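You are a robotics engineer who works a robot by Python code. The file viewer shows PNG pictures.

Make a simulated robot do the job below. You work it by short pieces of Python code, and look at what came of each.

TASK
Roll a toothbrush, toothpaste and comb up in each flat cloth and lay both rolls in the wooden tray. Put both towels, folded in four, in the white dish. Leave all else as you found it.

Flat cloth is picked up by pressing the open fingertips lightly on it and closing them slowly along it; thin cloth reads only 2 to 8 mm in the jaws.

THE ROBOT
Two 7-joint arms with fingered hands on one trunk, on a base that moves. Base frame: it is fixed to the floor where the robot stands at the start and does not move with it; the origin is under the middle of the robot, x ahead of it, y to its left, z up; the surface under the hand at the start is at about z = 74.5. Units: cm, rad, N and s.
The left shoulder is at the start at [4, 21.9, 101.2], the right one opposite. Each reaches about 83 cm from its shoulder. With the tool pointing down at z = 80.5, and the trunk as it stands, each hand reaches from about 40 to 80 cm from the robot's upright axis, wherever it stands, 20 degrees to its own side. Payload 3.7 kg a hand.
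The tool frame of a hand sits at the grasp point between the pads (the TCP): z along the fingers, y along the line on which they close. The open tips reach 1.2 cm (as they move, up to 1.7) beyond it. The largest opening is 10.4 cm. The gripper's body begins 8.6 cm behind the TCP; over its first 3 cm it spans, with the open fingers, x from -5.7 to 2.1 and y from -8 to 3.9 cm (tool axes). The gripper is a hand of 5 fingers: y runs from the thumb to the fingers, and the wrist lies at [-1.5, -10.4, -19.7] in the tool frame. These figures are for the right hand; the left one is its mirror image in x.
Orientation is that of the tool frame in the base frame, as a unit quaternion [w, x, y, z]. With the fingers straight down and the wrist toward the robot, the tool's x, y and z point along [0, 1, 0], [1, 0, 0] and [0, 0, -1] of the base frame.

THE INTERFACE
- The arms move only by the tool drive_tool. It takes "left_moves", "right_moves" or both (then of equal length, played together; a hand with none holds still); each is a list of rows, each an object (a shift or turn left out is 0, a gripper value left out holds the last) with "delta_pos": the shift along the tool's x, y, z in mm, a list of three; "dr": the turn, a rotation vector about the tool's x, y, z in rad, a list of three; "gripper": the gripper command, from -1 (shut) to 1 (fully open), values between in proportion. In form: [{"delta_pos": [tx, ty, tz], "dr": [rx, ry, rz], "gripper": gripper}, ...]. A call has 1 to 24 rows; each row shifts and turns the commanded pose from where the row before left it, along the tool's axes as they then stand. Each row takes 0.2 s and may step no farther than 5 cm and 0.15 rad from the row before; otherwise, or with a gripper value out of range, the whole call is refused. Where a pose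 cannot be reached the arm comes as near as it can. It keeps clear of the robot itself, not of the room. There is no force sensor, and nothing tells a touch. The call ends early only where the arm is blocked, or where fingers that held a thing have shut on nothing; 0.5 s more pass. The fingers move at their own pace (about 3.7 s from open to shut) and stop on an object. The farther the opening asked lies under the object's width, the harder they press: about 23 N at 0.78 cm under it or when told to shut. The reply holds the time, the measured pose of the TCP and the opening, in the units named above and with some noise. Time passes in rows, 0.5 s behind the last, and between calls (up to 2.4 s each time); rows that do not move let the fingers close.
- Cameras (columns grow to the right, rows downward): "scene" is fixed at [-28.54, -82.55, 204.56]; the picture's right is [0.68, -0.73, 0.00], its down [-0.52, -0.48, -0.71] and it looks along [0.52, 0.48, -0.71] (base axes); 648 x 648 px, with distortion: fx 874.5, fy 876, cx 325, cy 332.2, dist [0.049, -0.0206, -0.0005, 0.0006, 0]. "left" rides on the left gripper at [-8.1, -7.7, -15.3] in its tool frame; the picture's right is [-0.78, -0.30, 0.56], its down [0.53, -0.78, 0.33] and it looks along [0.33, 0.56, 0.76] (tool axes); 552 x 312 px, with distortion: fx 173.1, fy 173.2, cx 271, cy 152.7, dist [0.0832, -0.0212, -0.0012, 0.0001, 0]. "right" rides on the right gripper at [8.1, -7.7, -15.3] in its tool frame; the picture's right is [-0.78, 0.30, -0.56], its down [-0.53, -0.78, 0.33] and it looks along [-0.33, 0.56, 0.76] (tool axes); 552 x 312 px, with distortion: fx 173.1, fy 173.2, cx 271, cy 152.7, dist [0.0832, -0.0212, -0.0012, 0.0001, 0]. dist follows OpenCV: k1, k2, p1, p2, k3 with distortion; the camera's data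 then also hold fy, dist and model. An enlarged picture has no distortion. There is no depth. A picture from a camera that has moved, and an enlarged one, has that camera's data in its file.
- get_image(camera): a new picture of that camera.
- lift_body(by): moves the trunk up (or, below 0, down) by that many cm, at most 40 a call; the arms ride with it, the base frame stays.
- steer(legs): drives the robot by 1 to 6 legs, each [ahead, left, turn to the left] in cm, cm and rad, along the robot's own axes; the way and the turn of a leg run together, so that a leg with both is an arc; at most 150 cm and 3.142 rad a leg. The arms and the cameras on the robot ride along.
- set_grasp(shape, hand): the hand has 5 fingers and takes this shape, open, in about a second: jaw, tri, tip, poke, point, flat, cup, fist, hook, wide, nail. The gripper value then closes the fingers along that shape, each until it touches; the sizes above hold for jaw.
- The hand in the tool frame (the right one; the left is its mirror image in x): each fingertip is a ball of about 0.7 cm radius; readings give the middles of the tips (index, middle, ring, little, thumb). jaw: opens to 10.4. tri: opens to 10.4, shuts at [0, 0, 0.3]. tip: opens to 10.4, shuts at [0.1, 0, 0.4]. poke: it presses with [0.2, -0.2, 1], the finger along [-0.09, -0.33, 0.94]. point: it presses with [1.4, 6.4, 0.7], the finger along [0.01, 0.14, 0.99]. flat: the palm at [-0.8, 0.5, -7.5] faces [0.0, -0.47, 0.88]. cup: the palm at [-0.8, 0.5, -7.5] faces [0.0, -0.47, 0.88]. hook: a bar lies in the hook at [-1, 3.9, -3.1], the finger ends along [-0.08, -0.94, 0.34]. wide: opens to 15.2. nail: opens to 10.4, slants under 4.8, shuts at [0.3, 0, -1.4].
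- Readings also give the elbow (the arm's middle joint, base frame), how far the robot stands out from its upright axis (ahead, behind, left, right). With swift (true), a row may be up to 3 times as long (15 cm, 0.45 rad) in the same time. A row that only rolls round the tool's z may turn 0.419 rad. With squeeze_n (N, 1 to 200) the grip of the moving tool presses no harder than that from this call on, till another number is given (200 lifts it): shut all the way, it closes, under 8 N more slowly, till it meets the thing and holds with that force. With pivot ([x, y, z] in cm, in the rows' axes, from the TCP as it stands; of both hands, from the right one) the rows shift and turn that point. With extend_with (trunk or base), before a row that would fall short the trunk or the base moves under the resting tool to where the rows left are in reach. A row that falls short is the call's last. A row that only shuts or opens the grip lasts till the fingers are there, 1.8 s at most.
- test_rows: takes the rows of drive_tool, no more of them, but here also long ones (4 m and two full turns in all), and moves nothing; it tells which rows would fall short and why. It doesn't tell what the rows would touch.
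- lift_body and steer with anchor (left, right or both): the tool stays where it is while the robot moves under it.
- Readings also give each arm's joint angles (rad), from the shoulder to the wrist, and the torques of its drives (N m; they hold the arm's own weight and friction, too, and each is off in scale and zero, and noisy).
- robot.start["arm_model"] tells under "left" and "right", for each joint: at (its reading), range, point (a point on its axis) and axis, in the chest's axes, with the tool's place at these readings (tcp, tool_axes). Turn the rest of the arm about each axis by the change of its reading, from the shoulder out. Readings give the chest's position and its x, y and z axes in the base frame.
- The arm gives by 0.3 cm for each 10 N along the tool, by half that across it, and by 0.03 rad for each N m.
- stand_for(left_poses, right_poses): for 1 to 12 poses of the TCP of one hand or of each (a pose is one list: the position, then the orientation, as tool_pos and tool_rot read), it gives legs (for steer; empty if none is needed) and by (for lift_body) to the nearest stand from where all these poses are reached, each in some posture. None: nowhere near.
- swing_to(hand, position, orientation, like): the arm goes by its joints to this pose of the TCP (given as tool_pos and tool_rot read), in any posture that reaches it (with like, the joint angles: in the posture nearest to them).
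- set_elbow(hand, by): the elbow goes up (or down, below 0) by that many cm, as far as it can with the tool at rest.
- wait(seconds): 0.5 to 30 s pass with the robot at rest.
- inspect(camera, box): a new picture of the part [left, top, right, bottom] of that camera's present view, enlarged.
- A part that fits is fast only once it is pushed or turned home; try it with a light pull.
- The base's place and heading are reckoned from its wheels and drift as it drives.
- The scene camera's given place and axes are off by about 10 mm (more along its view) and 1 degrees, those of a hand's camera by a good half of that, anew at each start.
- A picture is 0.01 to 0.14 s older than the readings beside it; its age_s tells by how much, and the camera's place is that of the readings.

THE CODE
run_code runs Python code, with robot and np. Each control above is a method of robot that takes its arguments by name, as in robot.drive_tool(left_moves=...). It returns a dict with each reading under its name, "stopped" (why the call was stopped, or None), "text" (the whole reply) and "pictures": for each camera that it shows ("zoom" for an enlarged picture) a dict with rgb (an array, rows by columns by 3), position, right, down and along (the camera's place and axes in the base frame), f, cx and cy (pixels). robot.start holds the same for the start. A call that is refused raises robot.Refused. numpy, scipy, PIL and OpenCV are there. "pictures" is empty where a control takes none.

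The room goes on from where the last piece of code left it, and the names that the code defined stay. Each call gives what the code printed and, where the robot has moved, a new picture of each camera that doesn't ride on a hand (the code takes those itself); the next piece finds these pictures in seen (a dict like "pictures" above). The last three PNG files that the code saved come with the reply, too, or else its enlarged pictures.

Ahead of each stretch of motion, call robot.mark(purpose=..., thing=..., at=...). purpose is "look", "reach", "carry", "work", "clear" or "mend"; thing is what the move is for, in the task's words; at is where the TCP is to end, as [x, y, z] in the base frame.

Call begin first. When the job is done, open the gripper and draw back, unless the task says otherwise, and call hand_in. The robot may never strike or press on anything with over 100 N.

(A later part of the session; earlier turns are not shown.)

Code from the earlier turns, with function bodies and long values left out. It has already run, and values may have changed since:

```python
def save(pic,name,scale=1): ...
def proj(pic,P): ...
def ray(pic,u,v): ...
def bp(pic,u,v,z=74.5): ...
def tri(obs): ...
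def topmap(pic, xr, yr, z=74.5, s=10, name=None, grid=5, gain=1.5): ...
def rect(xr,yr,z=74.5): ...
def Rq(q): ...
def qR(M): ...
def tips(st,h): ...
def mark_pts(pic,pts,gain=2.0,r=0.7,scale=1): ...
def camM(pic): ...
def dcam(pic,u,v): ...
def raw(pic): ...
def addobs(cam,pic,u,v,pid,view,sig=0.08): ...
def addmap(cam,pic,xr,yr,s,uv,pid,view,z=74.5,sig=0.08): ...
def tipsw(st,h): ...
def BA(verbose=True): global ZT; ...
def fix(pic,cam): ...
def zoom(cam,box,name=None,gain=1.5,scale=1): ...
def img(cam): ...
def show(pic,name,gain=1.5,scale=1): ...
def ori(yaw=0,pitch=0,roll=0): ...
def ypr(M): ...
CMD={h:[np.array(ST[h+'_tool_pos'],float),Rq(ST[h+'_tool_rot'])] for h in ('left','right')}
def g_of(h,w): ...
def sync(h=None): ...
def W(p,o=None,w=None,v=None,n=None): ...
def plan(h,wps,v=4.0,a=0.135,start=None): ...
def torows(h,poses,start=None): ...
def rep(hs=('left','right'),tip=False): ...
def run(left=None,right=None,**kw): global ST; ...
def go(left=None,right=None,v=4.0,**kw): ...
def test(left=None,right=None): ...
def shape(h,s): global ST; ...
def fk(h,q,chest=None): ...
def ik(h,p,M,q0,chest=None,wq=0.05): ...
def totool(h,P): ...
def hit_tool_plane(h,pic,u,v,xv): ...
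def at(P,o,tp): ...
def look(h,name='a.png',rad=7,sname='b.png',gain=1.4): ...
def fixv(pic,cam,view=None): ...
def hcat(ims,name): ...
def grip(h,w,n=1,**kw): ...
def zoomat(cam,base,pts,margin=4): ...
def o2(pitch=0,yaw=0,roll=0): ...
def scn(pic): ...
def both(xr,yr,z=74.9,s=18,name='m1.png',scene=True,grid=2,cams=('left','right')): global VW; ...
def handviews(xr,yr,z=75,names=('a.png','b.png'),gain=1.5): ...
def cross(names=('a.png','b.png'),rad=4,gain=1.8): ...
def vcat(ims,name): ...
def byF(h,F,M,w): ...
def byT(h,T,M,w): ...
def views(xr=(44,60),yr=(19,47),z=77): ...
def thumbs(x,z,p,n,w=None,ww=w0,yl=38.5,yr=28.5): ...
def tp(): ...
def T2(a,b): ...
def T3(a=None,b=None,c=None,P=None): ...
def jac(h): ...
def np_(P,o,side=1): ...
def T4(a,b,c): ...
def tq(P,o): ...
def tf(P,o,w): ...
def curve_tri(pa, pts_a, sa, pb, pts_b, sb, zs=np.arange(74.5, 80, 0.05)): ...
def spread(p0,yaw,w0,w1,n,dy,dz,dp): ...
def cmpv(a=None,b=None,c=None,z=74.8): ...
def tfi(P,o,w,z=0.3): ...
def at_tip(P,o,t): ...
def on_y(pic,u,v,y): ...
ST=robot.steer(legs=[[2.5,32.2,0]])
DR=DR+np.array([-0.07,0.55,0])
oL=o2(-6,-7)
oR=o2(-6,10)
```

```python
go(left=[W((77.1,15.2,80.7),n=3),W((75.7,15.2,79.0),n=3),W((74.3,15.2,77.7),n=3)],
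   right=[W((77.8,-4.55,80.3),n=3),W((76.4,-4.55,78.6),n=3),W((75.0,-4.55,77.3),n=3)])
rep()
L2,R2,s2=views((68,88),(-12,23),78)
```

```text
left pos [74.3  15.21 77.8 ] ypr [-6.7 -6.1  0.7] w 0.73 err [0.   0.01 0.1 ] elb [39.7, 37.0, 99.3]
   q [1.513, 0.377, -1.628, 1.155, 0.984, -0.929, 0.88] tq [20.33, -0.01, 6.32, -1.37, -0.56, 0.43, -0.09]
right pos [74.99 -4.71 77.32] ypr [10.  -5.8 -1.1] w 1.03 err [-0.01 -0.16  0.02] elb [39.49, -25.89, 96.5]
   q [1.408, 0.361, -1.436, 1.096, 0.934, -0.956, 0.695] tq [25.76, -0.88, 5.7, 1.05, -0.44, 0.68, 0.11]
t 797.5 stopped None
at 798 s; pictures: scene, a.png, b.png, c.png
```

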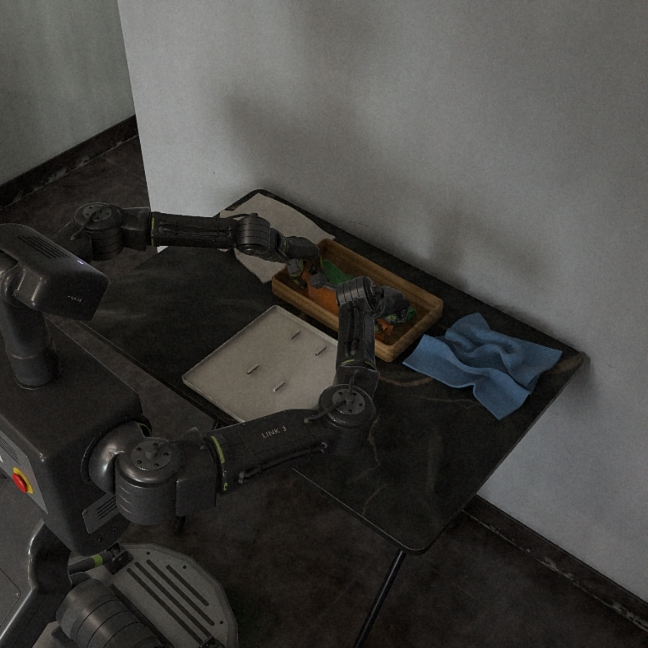

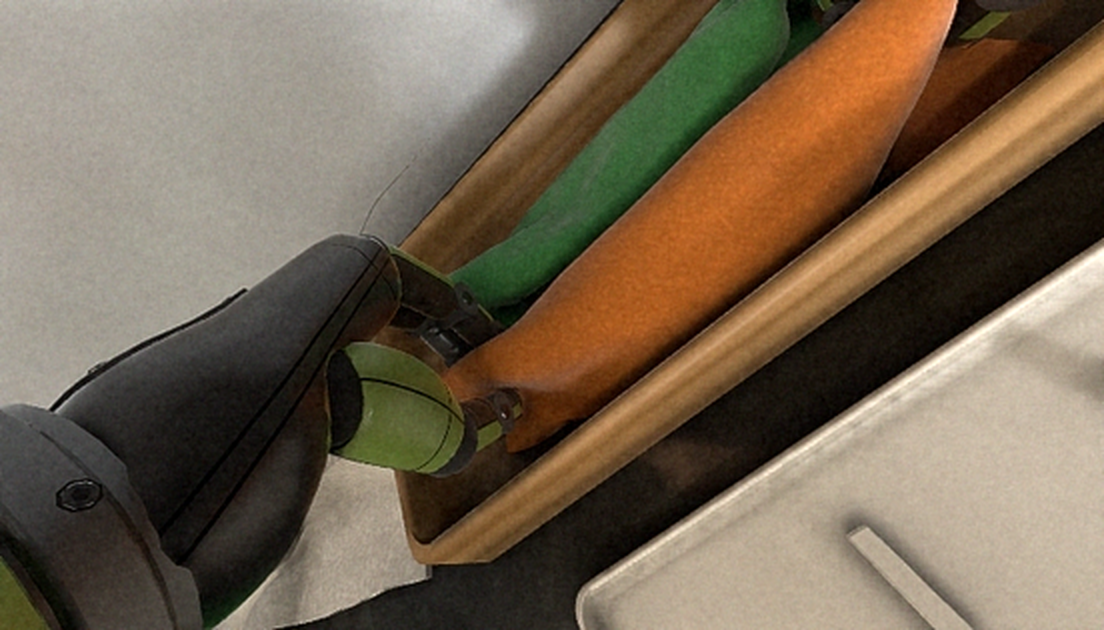

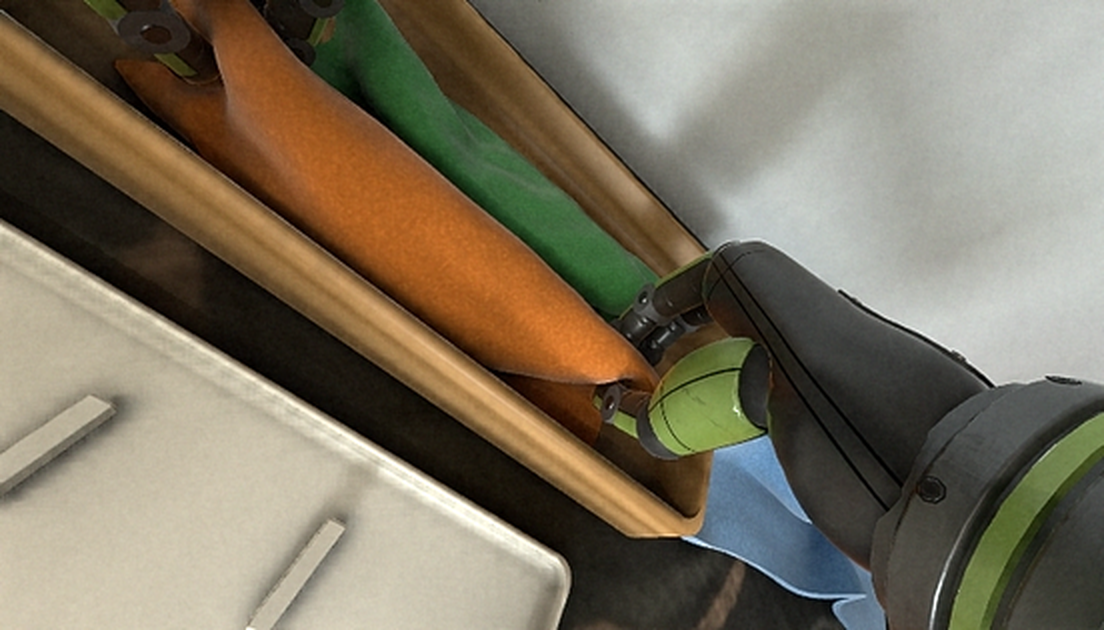

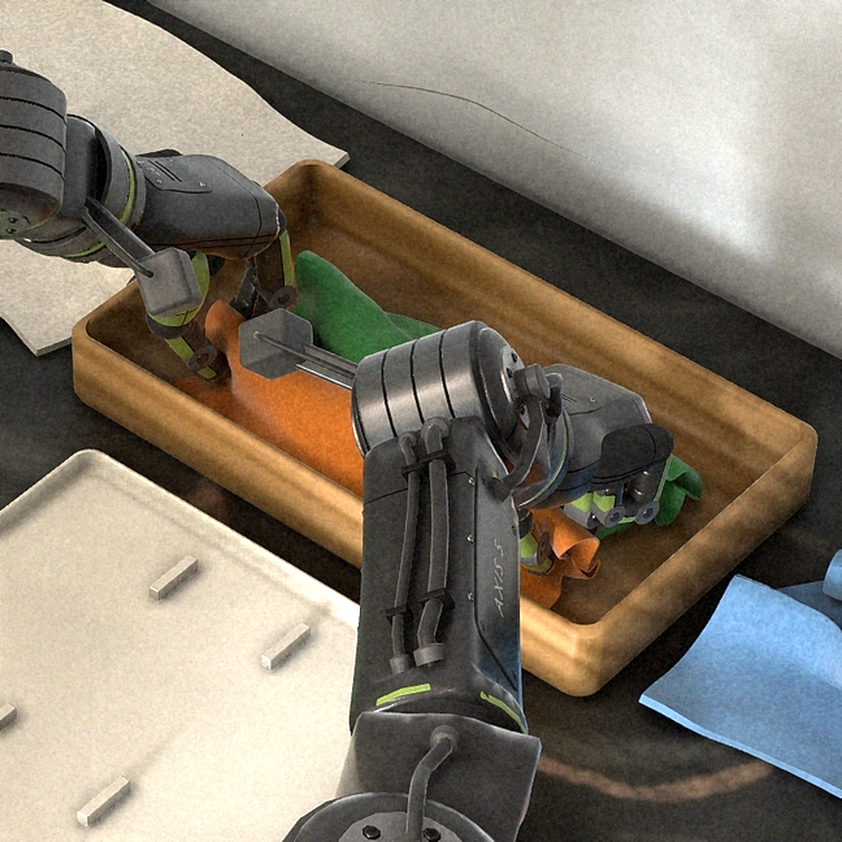

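```python
robot.mark(purpose='clear',thing='orange roll',at=[76,17,86])
pl=CMD['left'][0].copy(); pr=CMD['right'][0].copy()
go(left=[W(pl+[0.3,0,0.0],w=2.7,n=4),W(pl+[0.4,1.2,3.0],n=3),W(pl+[1.5,2.0,9.0],o2(0,-10),n=3)],
   right=[W(pr+[0.3,0,0.0],w=2.7,n=4),W(pr+[0.4,-1.2,3.0],n=3),W(pr+[1.5,-2.0,9.0],o2(0,12),n=3)])
rep()
L2,R2,s2=views((68,88),(-12,23),77)
```

```text
left pos [75.76 17.11 86.75] ypr [-9.8 -0.2 -0.1] w 2.85 err [-0.04 -0.09  0.05] elb [40.1, 35.21, 103.59]
   q [1.653, 0.316, -1.527, 0.911, 1.302, -1.084, 0.485] tq [21.37, 0.33, 5.24, -0.75, -0.44, 0.65, -0.03]
right pos [76.47 -6.57 86.32] ypr [11.9  0.1  0.2] w 2.86 err [-0.03 -0.02  0.02] elb [40.47, -23.4, 101.41]
   q [1.566, 0.278, -1.319, 0.834, 1.182, -1.14, 0.361] tq [26.78, -0.96, 4.53, 1.43, -0.32, 1.07, 0.14]
t 800.9 stopped None
at 801 s; pictures: scene, a.png, b.png, c.png
```

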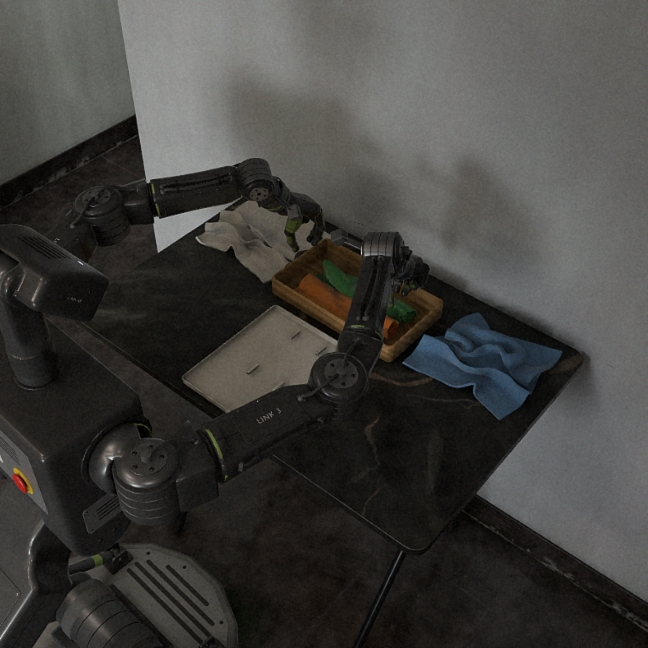

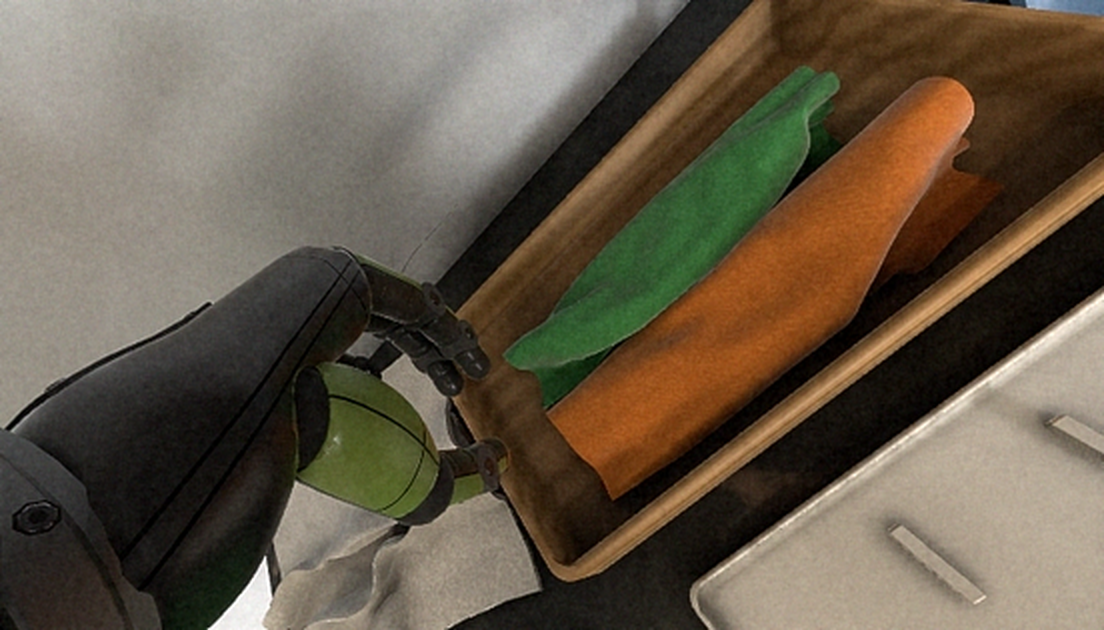

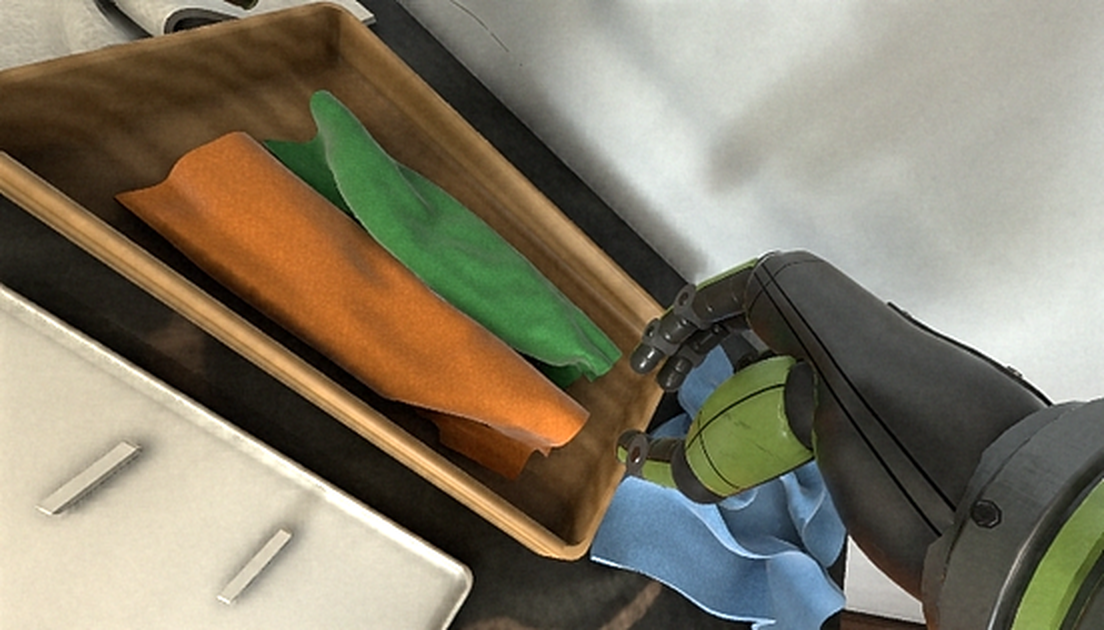

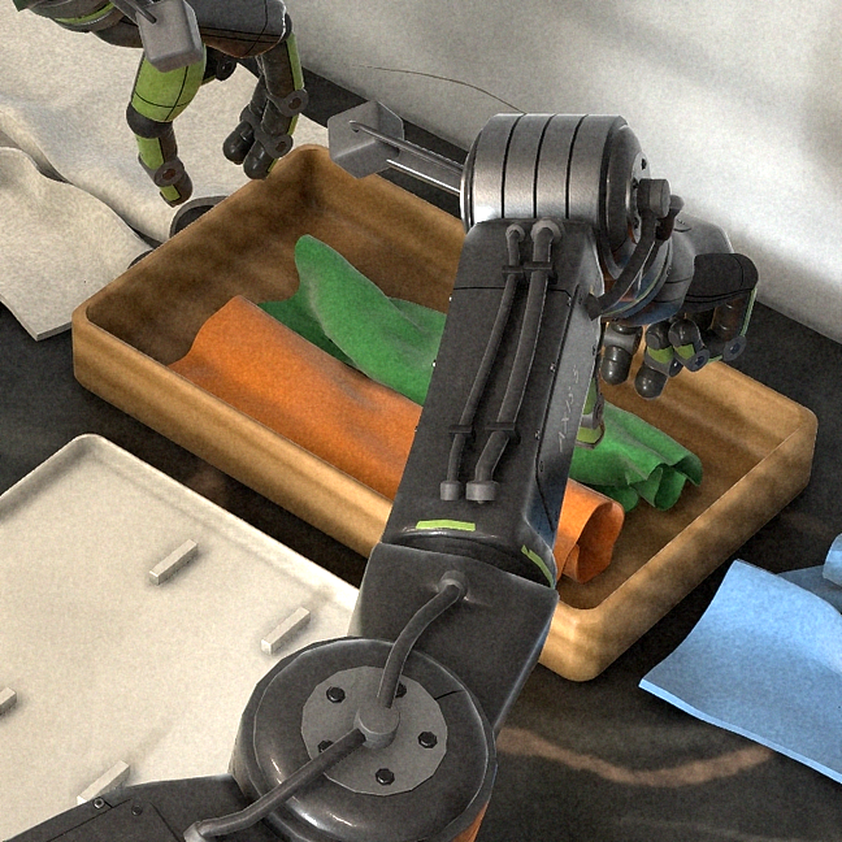

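```python
B=scn(zoomat('scene',scn(img('scene')),rect((70,97),(-40,-11),76))); G=scn(zoomat('scene',scn(img('scene')),rect((68,97),(21,50),76)))
show(B,'a.png',2,1.5); show(G,'b.png',1.6,1.5)
hcat([topmap(B,(68,100),(-43,-9),z=75.2,s=18,grid=2,gain=2),topmap(G,(66,98),(19,53),z=75.2,s=18,grid=2)],'m1.png')
```

```text
at 801 s; pictures: a.png, b.png, m1.png
```

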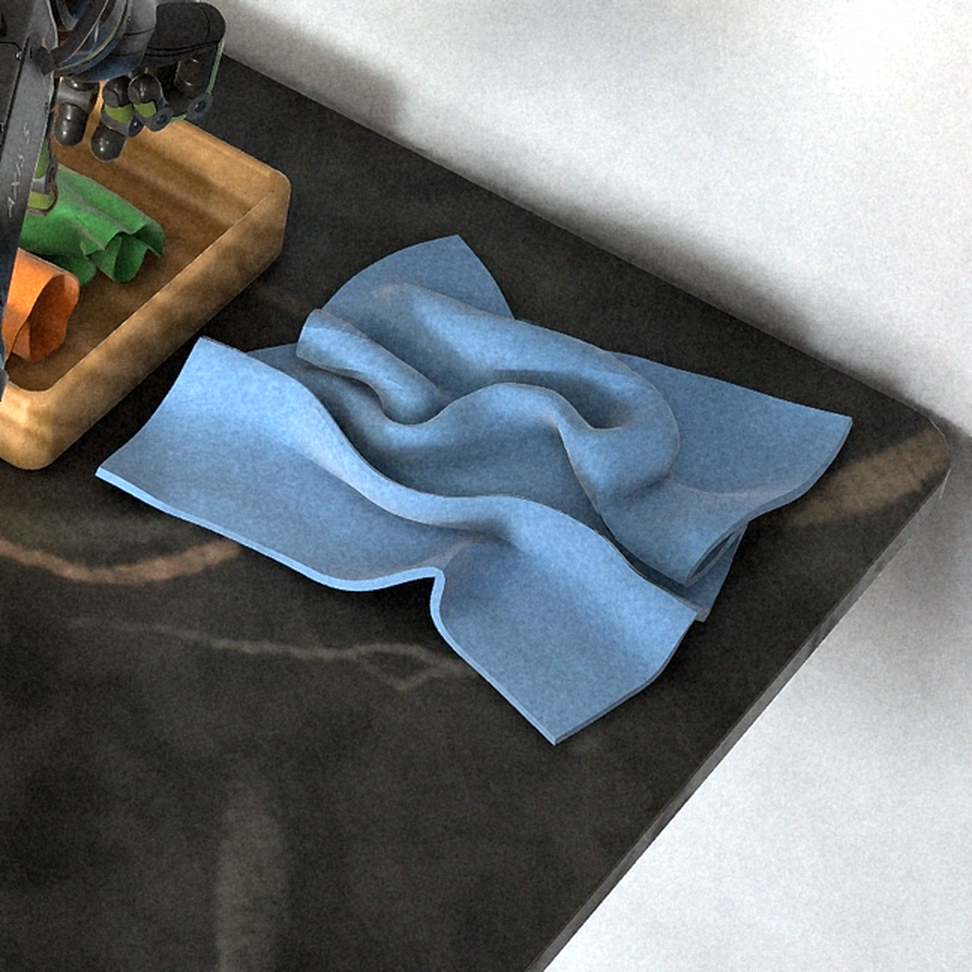

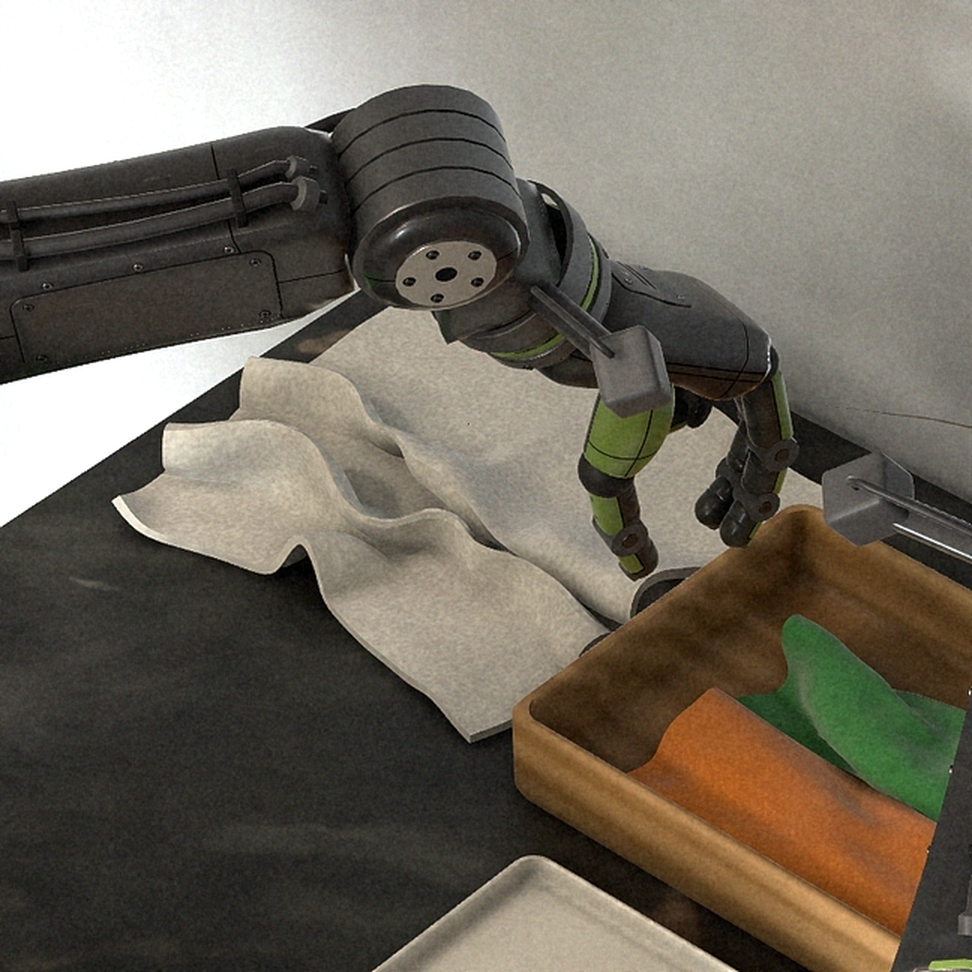

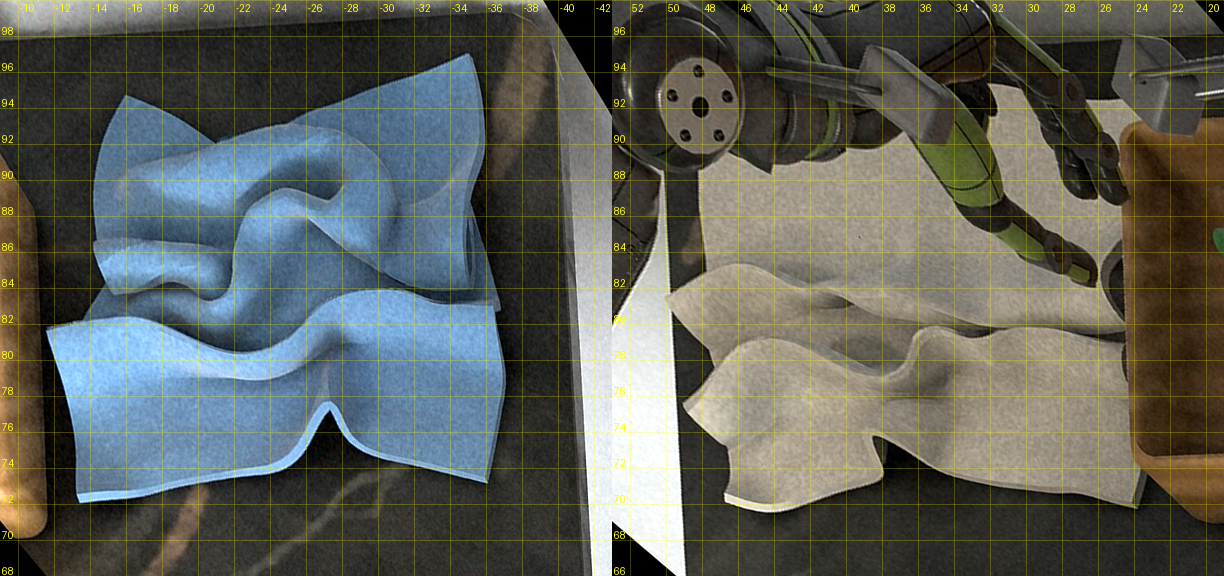

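```python
robot.mark(purpose='reach',thing='blue towel',at=[74,-14.8,76.5])
ST=robot.steer(legs=[[-0.3,-30.2,0]]); sync(); print(ST['robot x, y, heading'],ST['stopped']); rep()
L2,R2,s2=views((69,98),(-40,-11),76)
```

```text
[5.17, -25.16, -0.002] None
left pos [ 75.7  -13.25  86.81] ypr [-9.8 -0.3  0. ] w 2.85 err [0. 0. 0.] elb [40.01, 4.8, 103.7]
   q [1.655, 0.316, -1.527, 0.911, 1.3, -1.084, 0.487] tq [21.23, 0.0, 5.24, -1.1, -0.38, 0.6, -0.06]
right pos [ 76.35 -37.04  86.28] ypr [11.8 -0.   0.2] w 2.86 err [0. 0. 0.] elb [40.29, -53.8, 101.3]
   q [1.566, 0.278, -1.319, 0.834, 1.18, -1.138, 0.361] tq [26.47, -0.26, 4.56, 1.54, -0.21, 0.97, 0.16]
t 803.7 stopped None
at 804 s; pictures: scene, a.png, b.png, c.png
```

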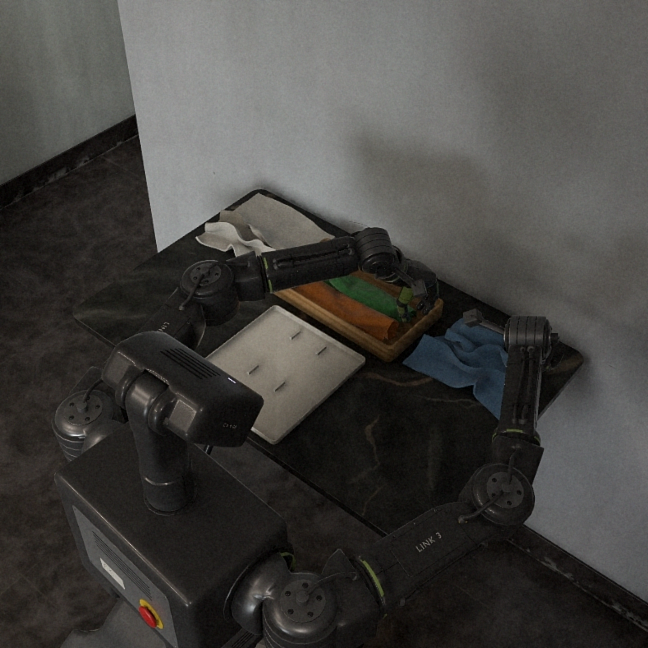

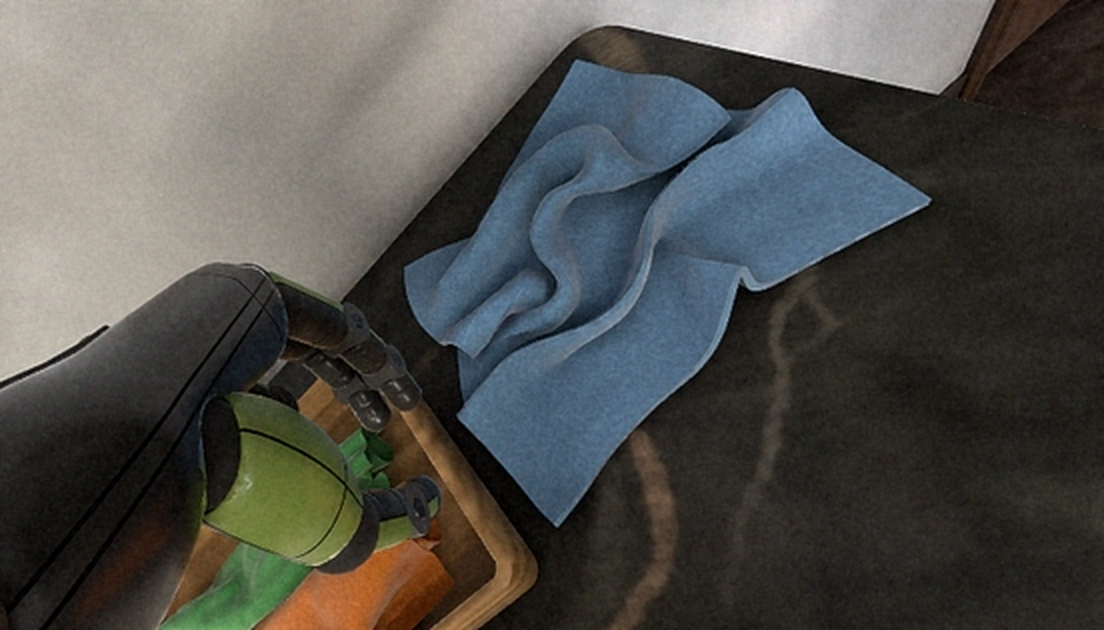

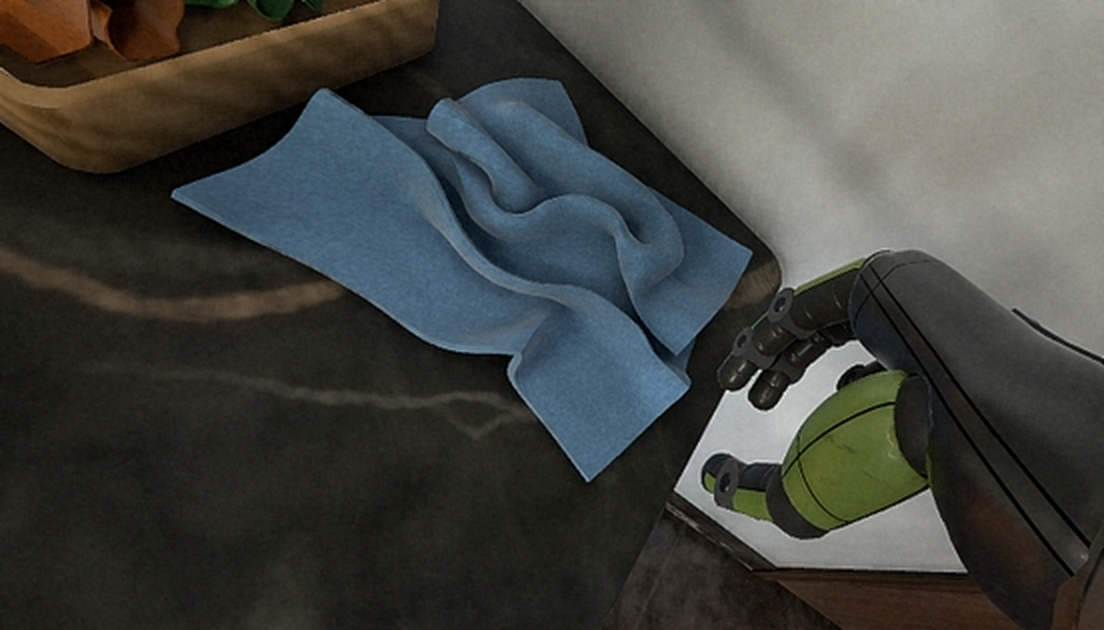

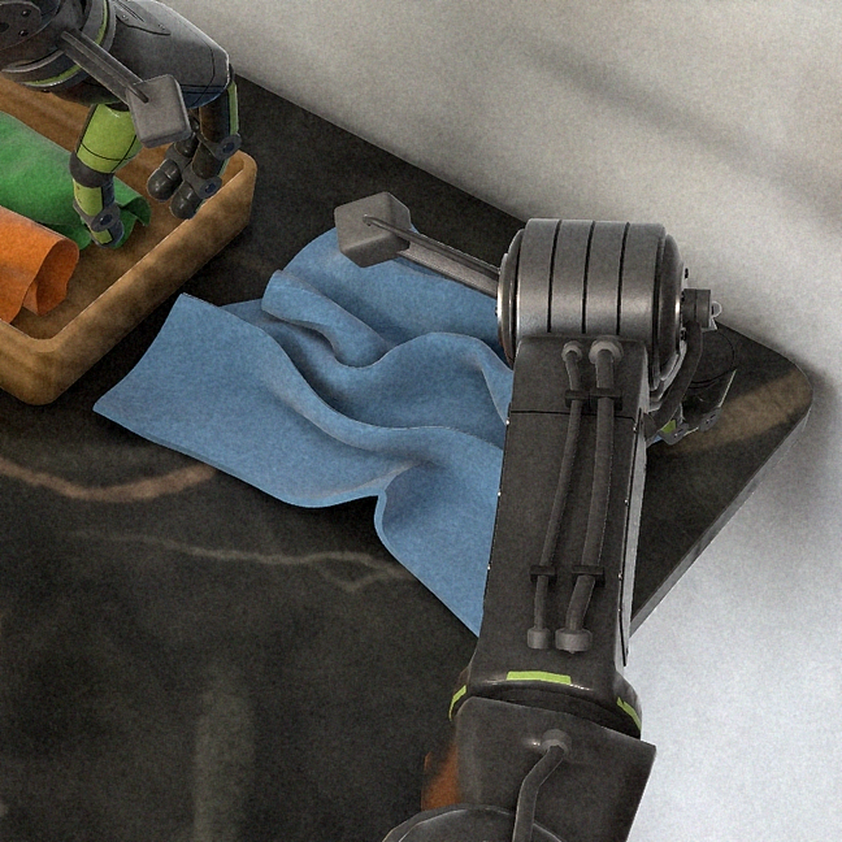

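```python
cmpv((557,526),(171,197),(94,409),74.8); cmpv((930,203),(588,482),None,74.8)
print(T3((557,526),(171,197),(94,409)),T3((930,203),(588,482)))
print('hump',T3((741,266),(514,356),(380,492)),'ridge L',T3((459,414),(324,89),(182,294)),'ridge R',T3((793,89),(689,383)))
print('far', T3((404,268),(559,81)),T3((575,60),(751,252)))
both((66,84),(-41,-8),z=75.1,s=15,name='m1.png')
test([W((73,-15,76),o2(0,-10)),W((68,-13,115),o2(0,-10)),W((46,-13,95),o2(0,-10))],[W((74,-35,76),o2(0,10)),W((68,-37,115),o2(0,10)),W((46,-37,95),o2(0,10))])
```

```text
[('L', array([ 72.37, -14.03,  74.8 ])), ('R', array([ 72.39, -13.09,  74.8 ])), ('S', array([ 72.49, -13.27,  74.8 ]))]
[('L', array([ 74.07, -36.88,  74.8 ])), ('R', array([ 74.2 , -35.73,  74.8 ]))]
(array([ 72.07, -13.88,  75.69]), array([0.35, 0.21, 0.29])) (array([ 73.38, -35.18,  77.48]), array([0.04, 0.04]))
hump (array([ 75.47, -28.55,  78.45]), array([0.53, 0.32, 0.5 ])) ridge L (array([ 79.15, -13.73,  78.77]), array([0.43, 0.15, 0.46])) ridge R (array([ 80.2 , -35.84,  80.12]), array([0.04, 0.04]))
far (array([ 93.22, -16.57,  77.08]), array([0.14, 0.14])) (array([ 93.71, -34.29,  78.73]), array([0.23, 0.23]))
every row is in reach
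left fingertips at the last pose, as now bent (base frame): [[47.8, -14.2, 94.6], [48.2, -12.5, 94.6], [45.7, -10.4, 100.6], [45.8, -9.2, 101.2], [43.8, -12.6, 94.7]]
right fingertips at the last pose, as now bent (base frame): [[47.8, -35.8, 94.5], [48.1, -37.5, 94.6], [45.7, -39.6, 100.4], [45.8, -40.7, 101.1], [43.8, -37.4, 94.6]]
at 804 s; pictures: scene, m1.png
```

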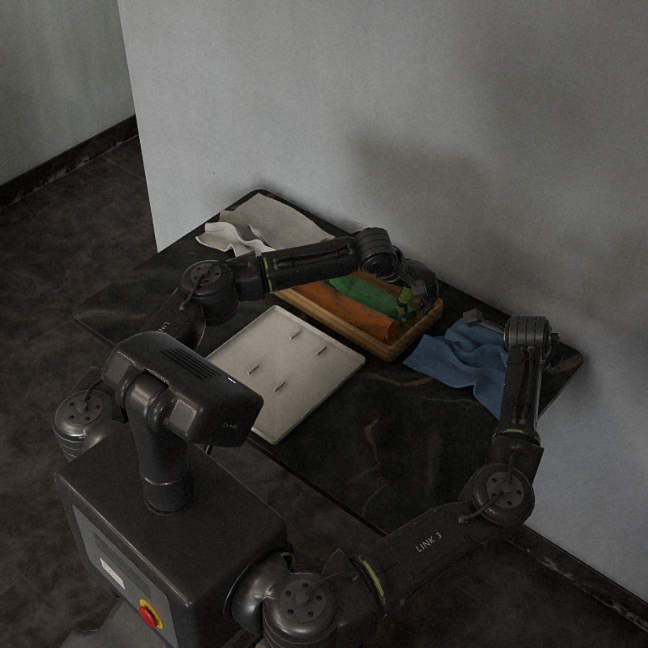

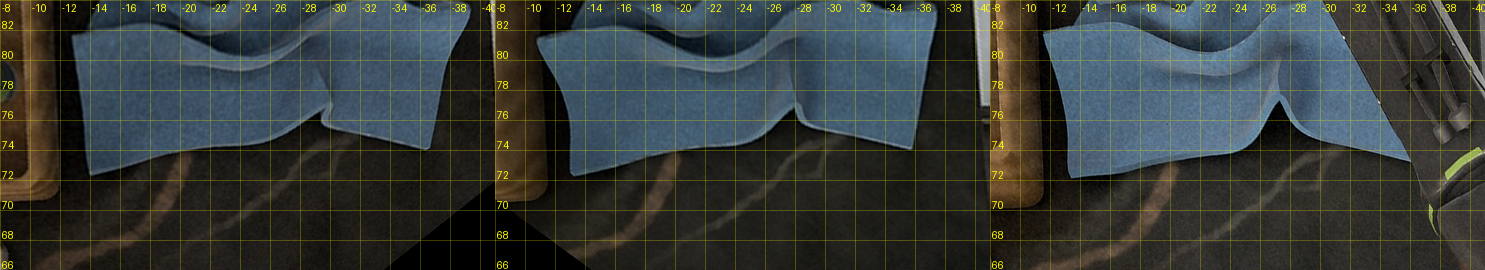

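```python
oL=o2(0,-10); oR=o2(0,14)
go(left=[W((75.1,-15.5,82.0),oL,w=2.7,n=3),W((75.05,-15.6,77.3),n=3),W((75.05,-15.6,76.15),n=2)],
   right=[W((76.7,-34.3,81.7),oR,w=2.7,n=3),W((76.7,-34.0,77.0),n=3),W((76.7,-34.0,75.75),n=2)],squeeze_n=20)
rep()
L2,R2,s2=views((69,84),(-38,-12),76)
```

```text
left pos [ 75.06 -15.54  76.34] ypr [-10.   -0.3  -0.1] w 2.87 err [0.01 0.06 0.19] elb [40.31, 3.83, 98.59]
   q [1.482, 0.283, -1.58, 0.927, 1.168, -0.925, 0.606] tq [18.06, -0.26, 4.53, -1.09, -0.2, 0.27, -0.1]
right pos [ 76.72 -33.91  75.88] ypr [14.  -0.1 -0.1] w 2.82 err [0.02 0.09 0.13] elb [40.41, -51.01, 96.19]
   q [1.393, 0.188, -1.337, 0.738, 1.094, -0.955, 0.349] tq [25.02, -1.13, 3.52, 1.52, -0.15, 0.52, 0.11]
t 806.0 stopped None
at 806 s; pictures: scene, a.png, b.png, c.png
```

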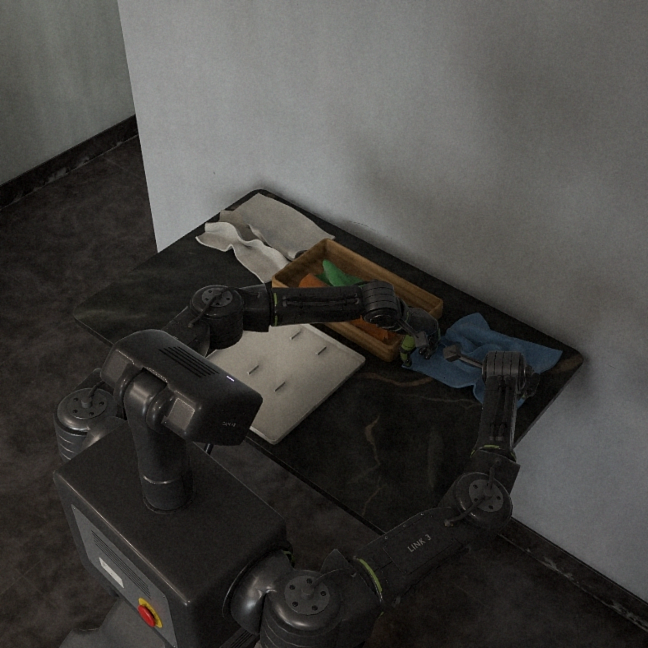

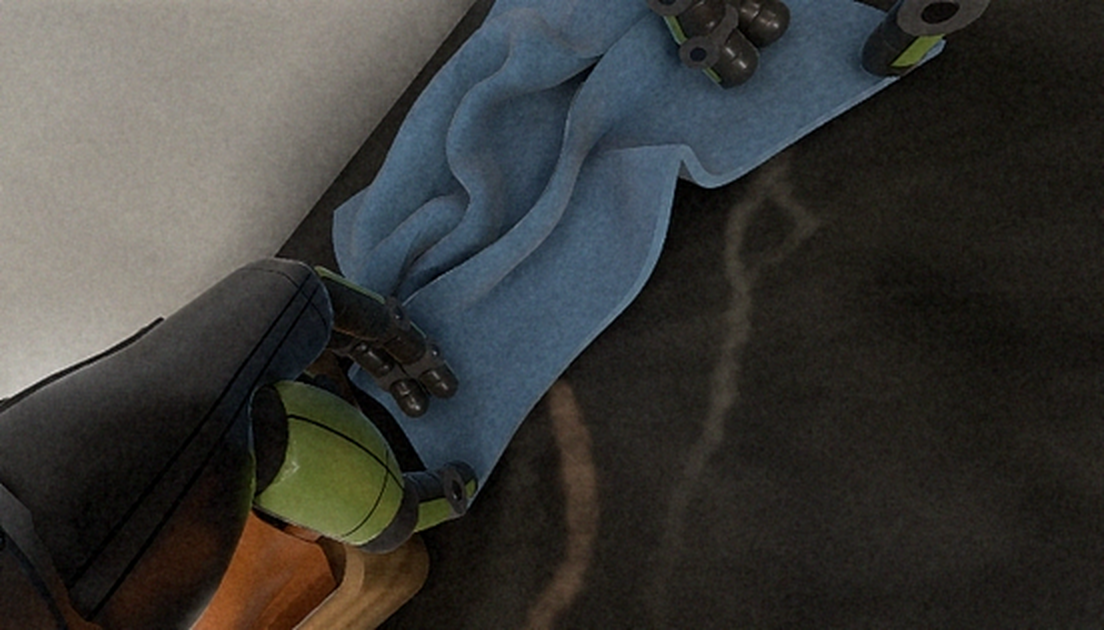

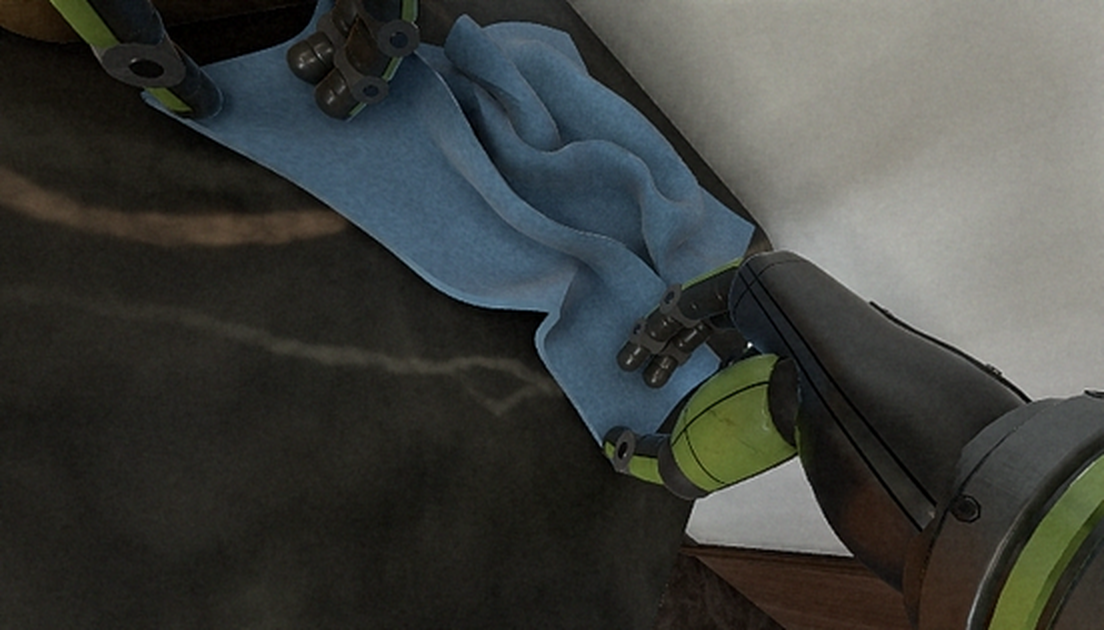

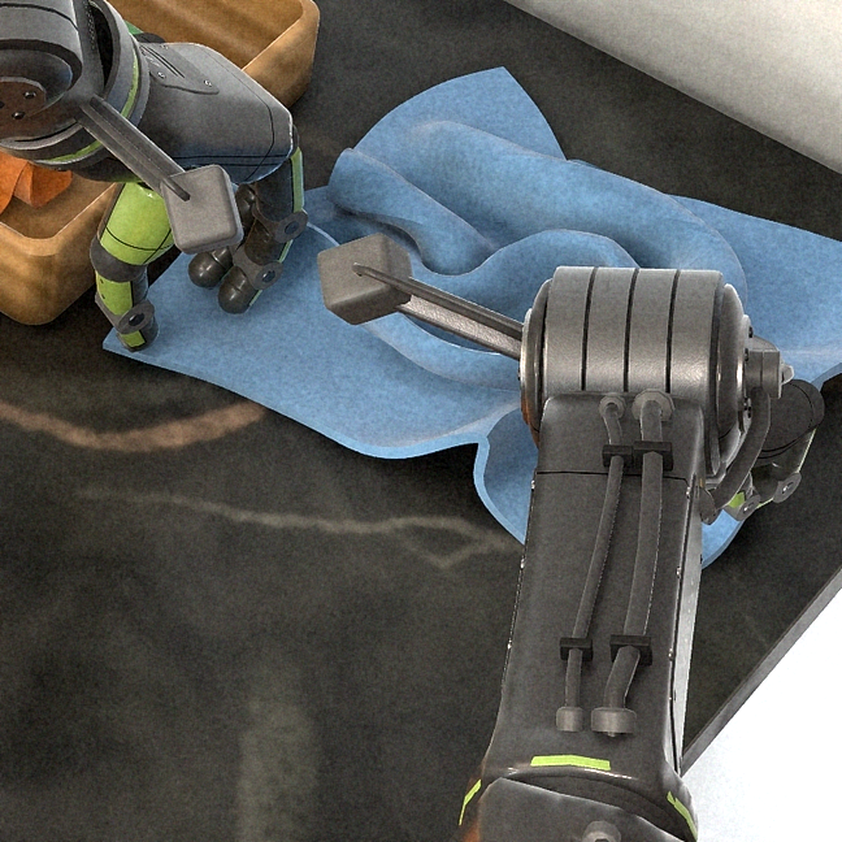

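```python
import inspect as _i
L2,R2,s2=views((65,100),(-42,-8),75.2)
print(CMD)
```

```text
{'left': [array([ 75.05, -15.6 ,  76.15]), array([[ 0.174,  0.985,  0.   ],
       [ 0.985, -0.174,  0.   ],
       [ 0.   ,  0.   , -1.   ]])], 'right': [array([ 76.7 , -34.  ,  75.75]), array([[-0.242,  0.97 ,  0.   ],
       [ 0.97 ,  0.242,  0.   ],
       [ 0.   ,  0.   , -1.   ]])]}
at 806 s; pictures: a.png, b.png, c.png
```

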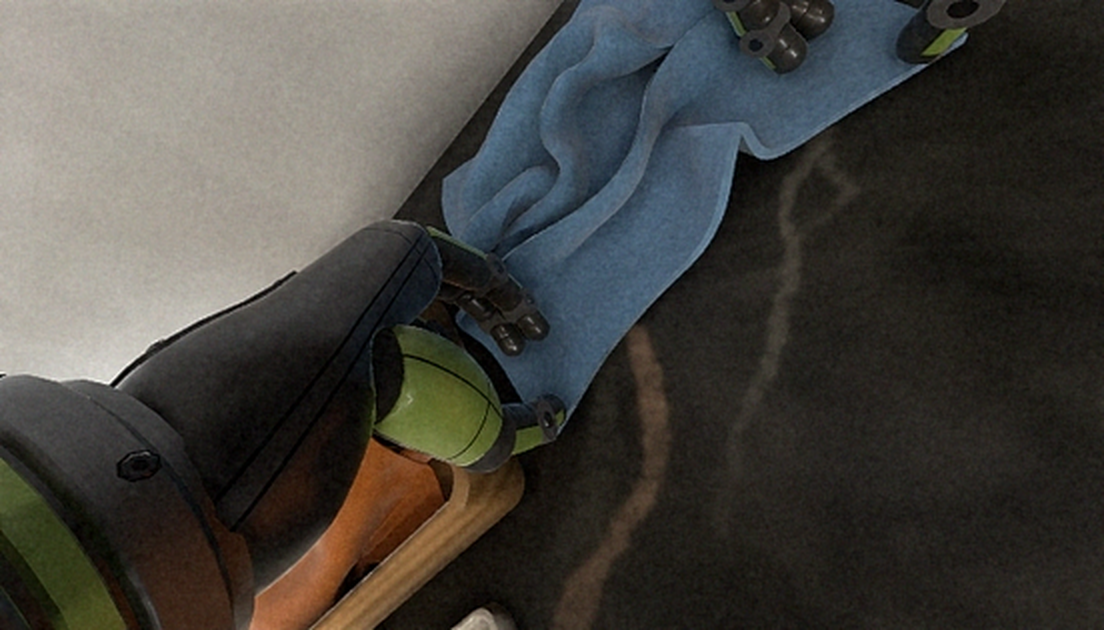

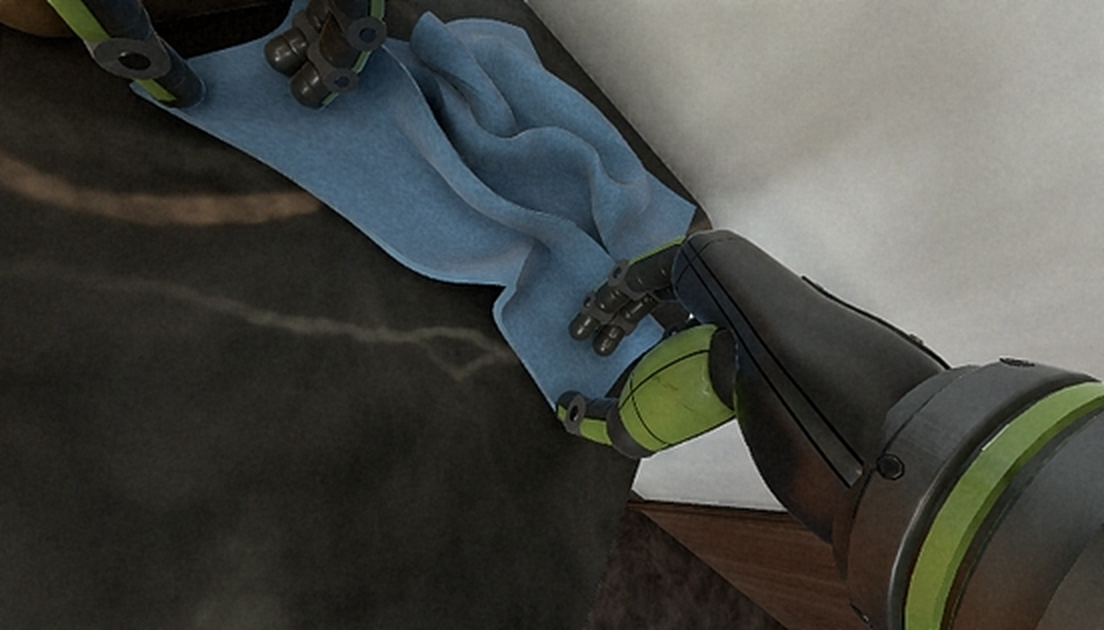

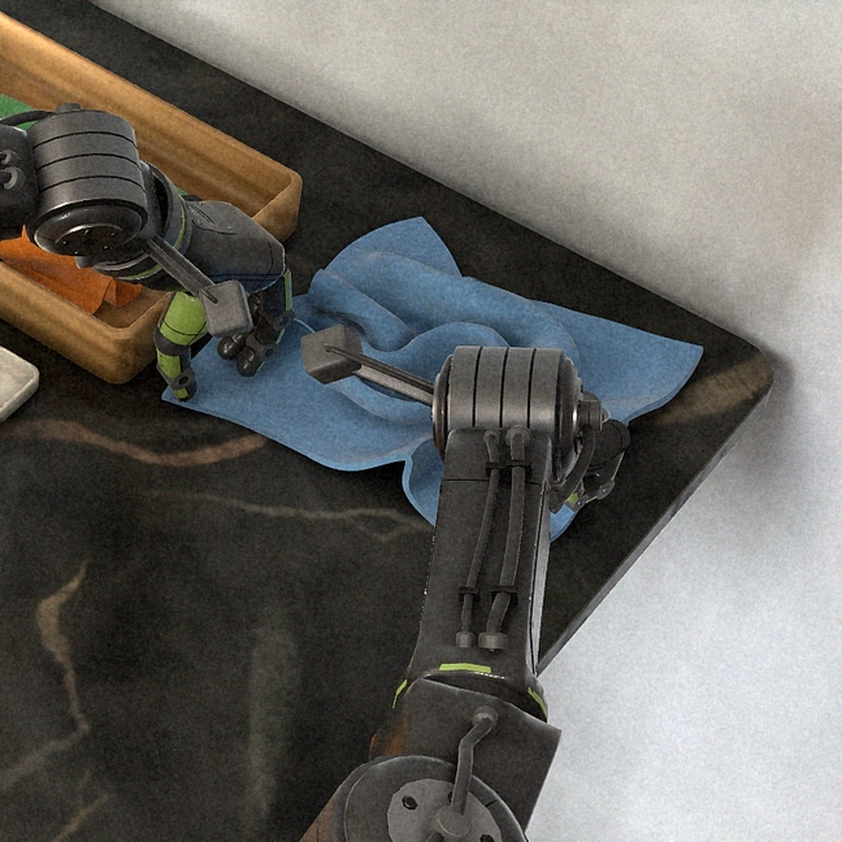

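```python
robot.mark(purpose='reach',thing='blue towel',at=[75.05,-15.6,76.15])
go(left=[W(None,w=1.5,n=3),W(None,w=0,n=4)],right=[W(None,w=1.5,n=3),W(None,w=0,n=4)],squeeze_n=11)
rep(tip=True)
L2,R2,s2=views((68,82),(-38,-11),75.5)
```

```text
left pos [ 75.07 -15.55  76.27] ypr [-10.   -0.2  -0.1] w 0.72 err [0.02 0.05 0.12] elb [40.32, 3.82, 98.5]
   q [1.482, 0.283, -1.58, 0.927, 1.169, -0.927, 0.606] tq [18.78, 0.03, 4.33, -0.87, -0.23, 0.2, -0.07]
   tips [[-0.84, 0.59, 0.2], [0.85, 0.98, 0.3], [2.49, -0.5, -6.47], [3.65, -0.46, -7.03], [-0.16, -0.43, 0.03]]
right pos [ 76.74 -33.95  75.83] ypr [14.   0.  -0.2] w 0.92 err [0.04 0.05 0.08] elb [40.39, -50.89, 96.21]
   q [1.393, 0.188, -1.337, 0.737, 1.094, -0.955, 0.349] tq [25.02, -1.55, 3.57, 1.96, -0.07, 0.6, 0.18]
   tips [[0.81, 0.76, 0.19], [-0.77, 0.93, 0.32], [-2.51, -0.53, -6.47], [-3.7, -0.53, -6.98], [0.1, -0.85, 0.06]]
t 808.3 stopped None
at 808 s; pictures: scene, a.png, b.png, c.png
```

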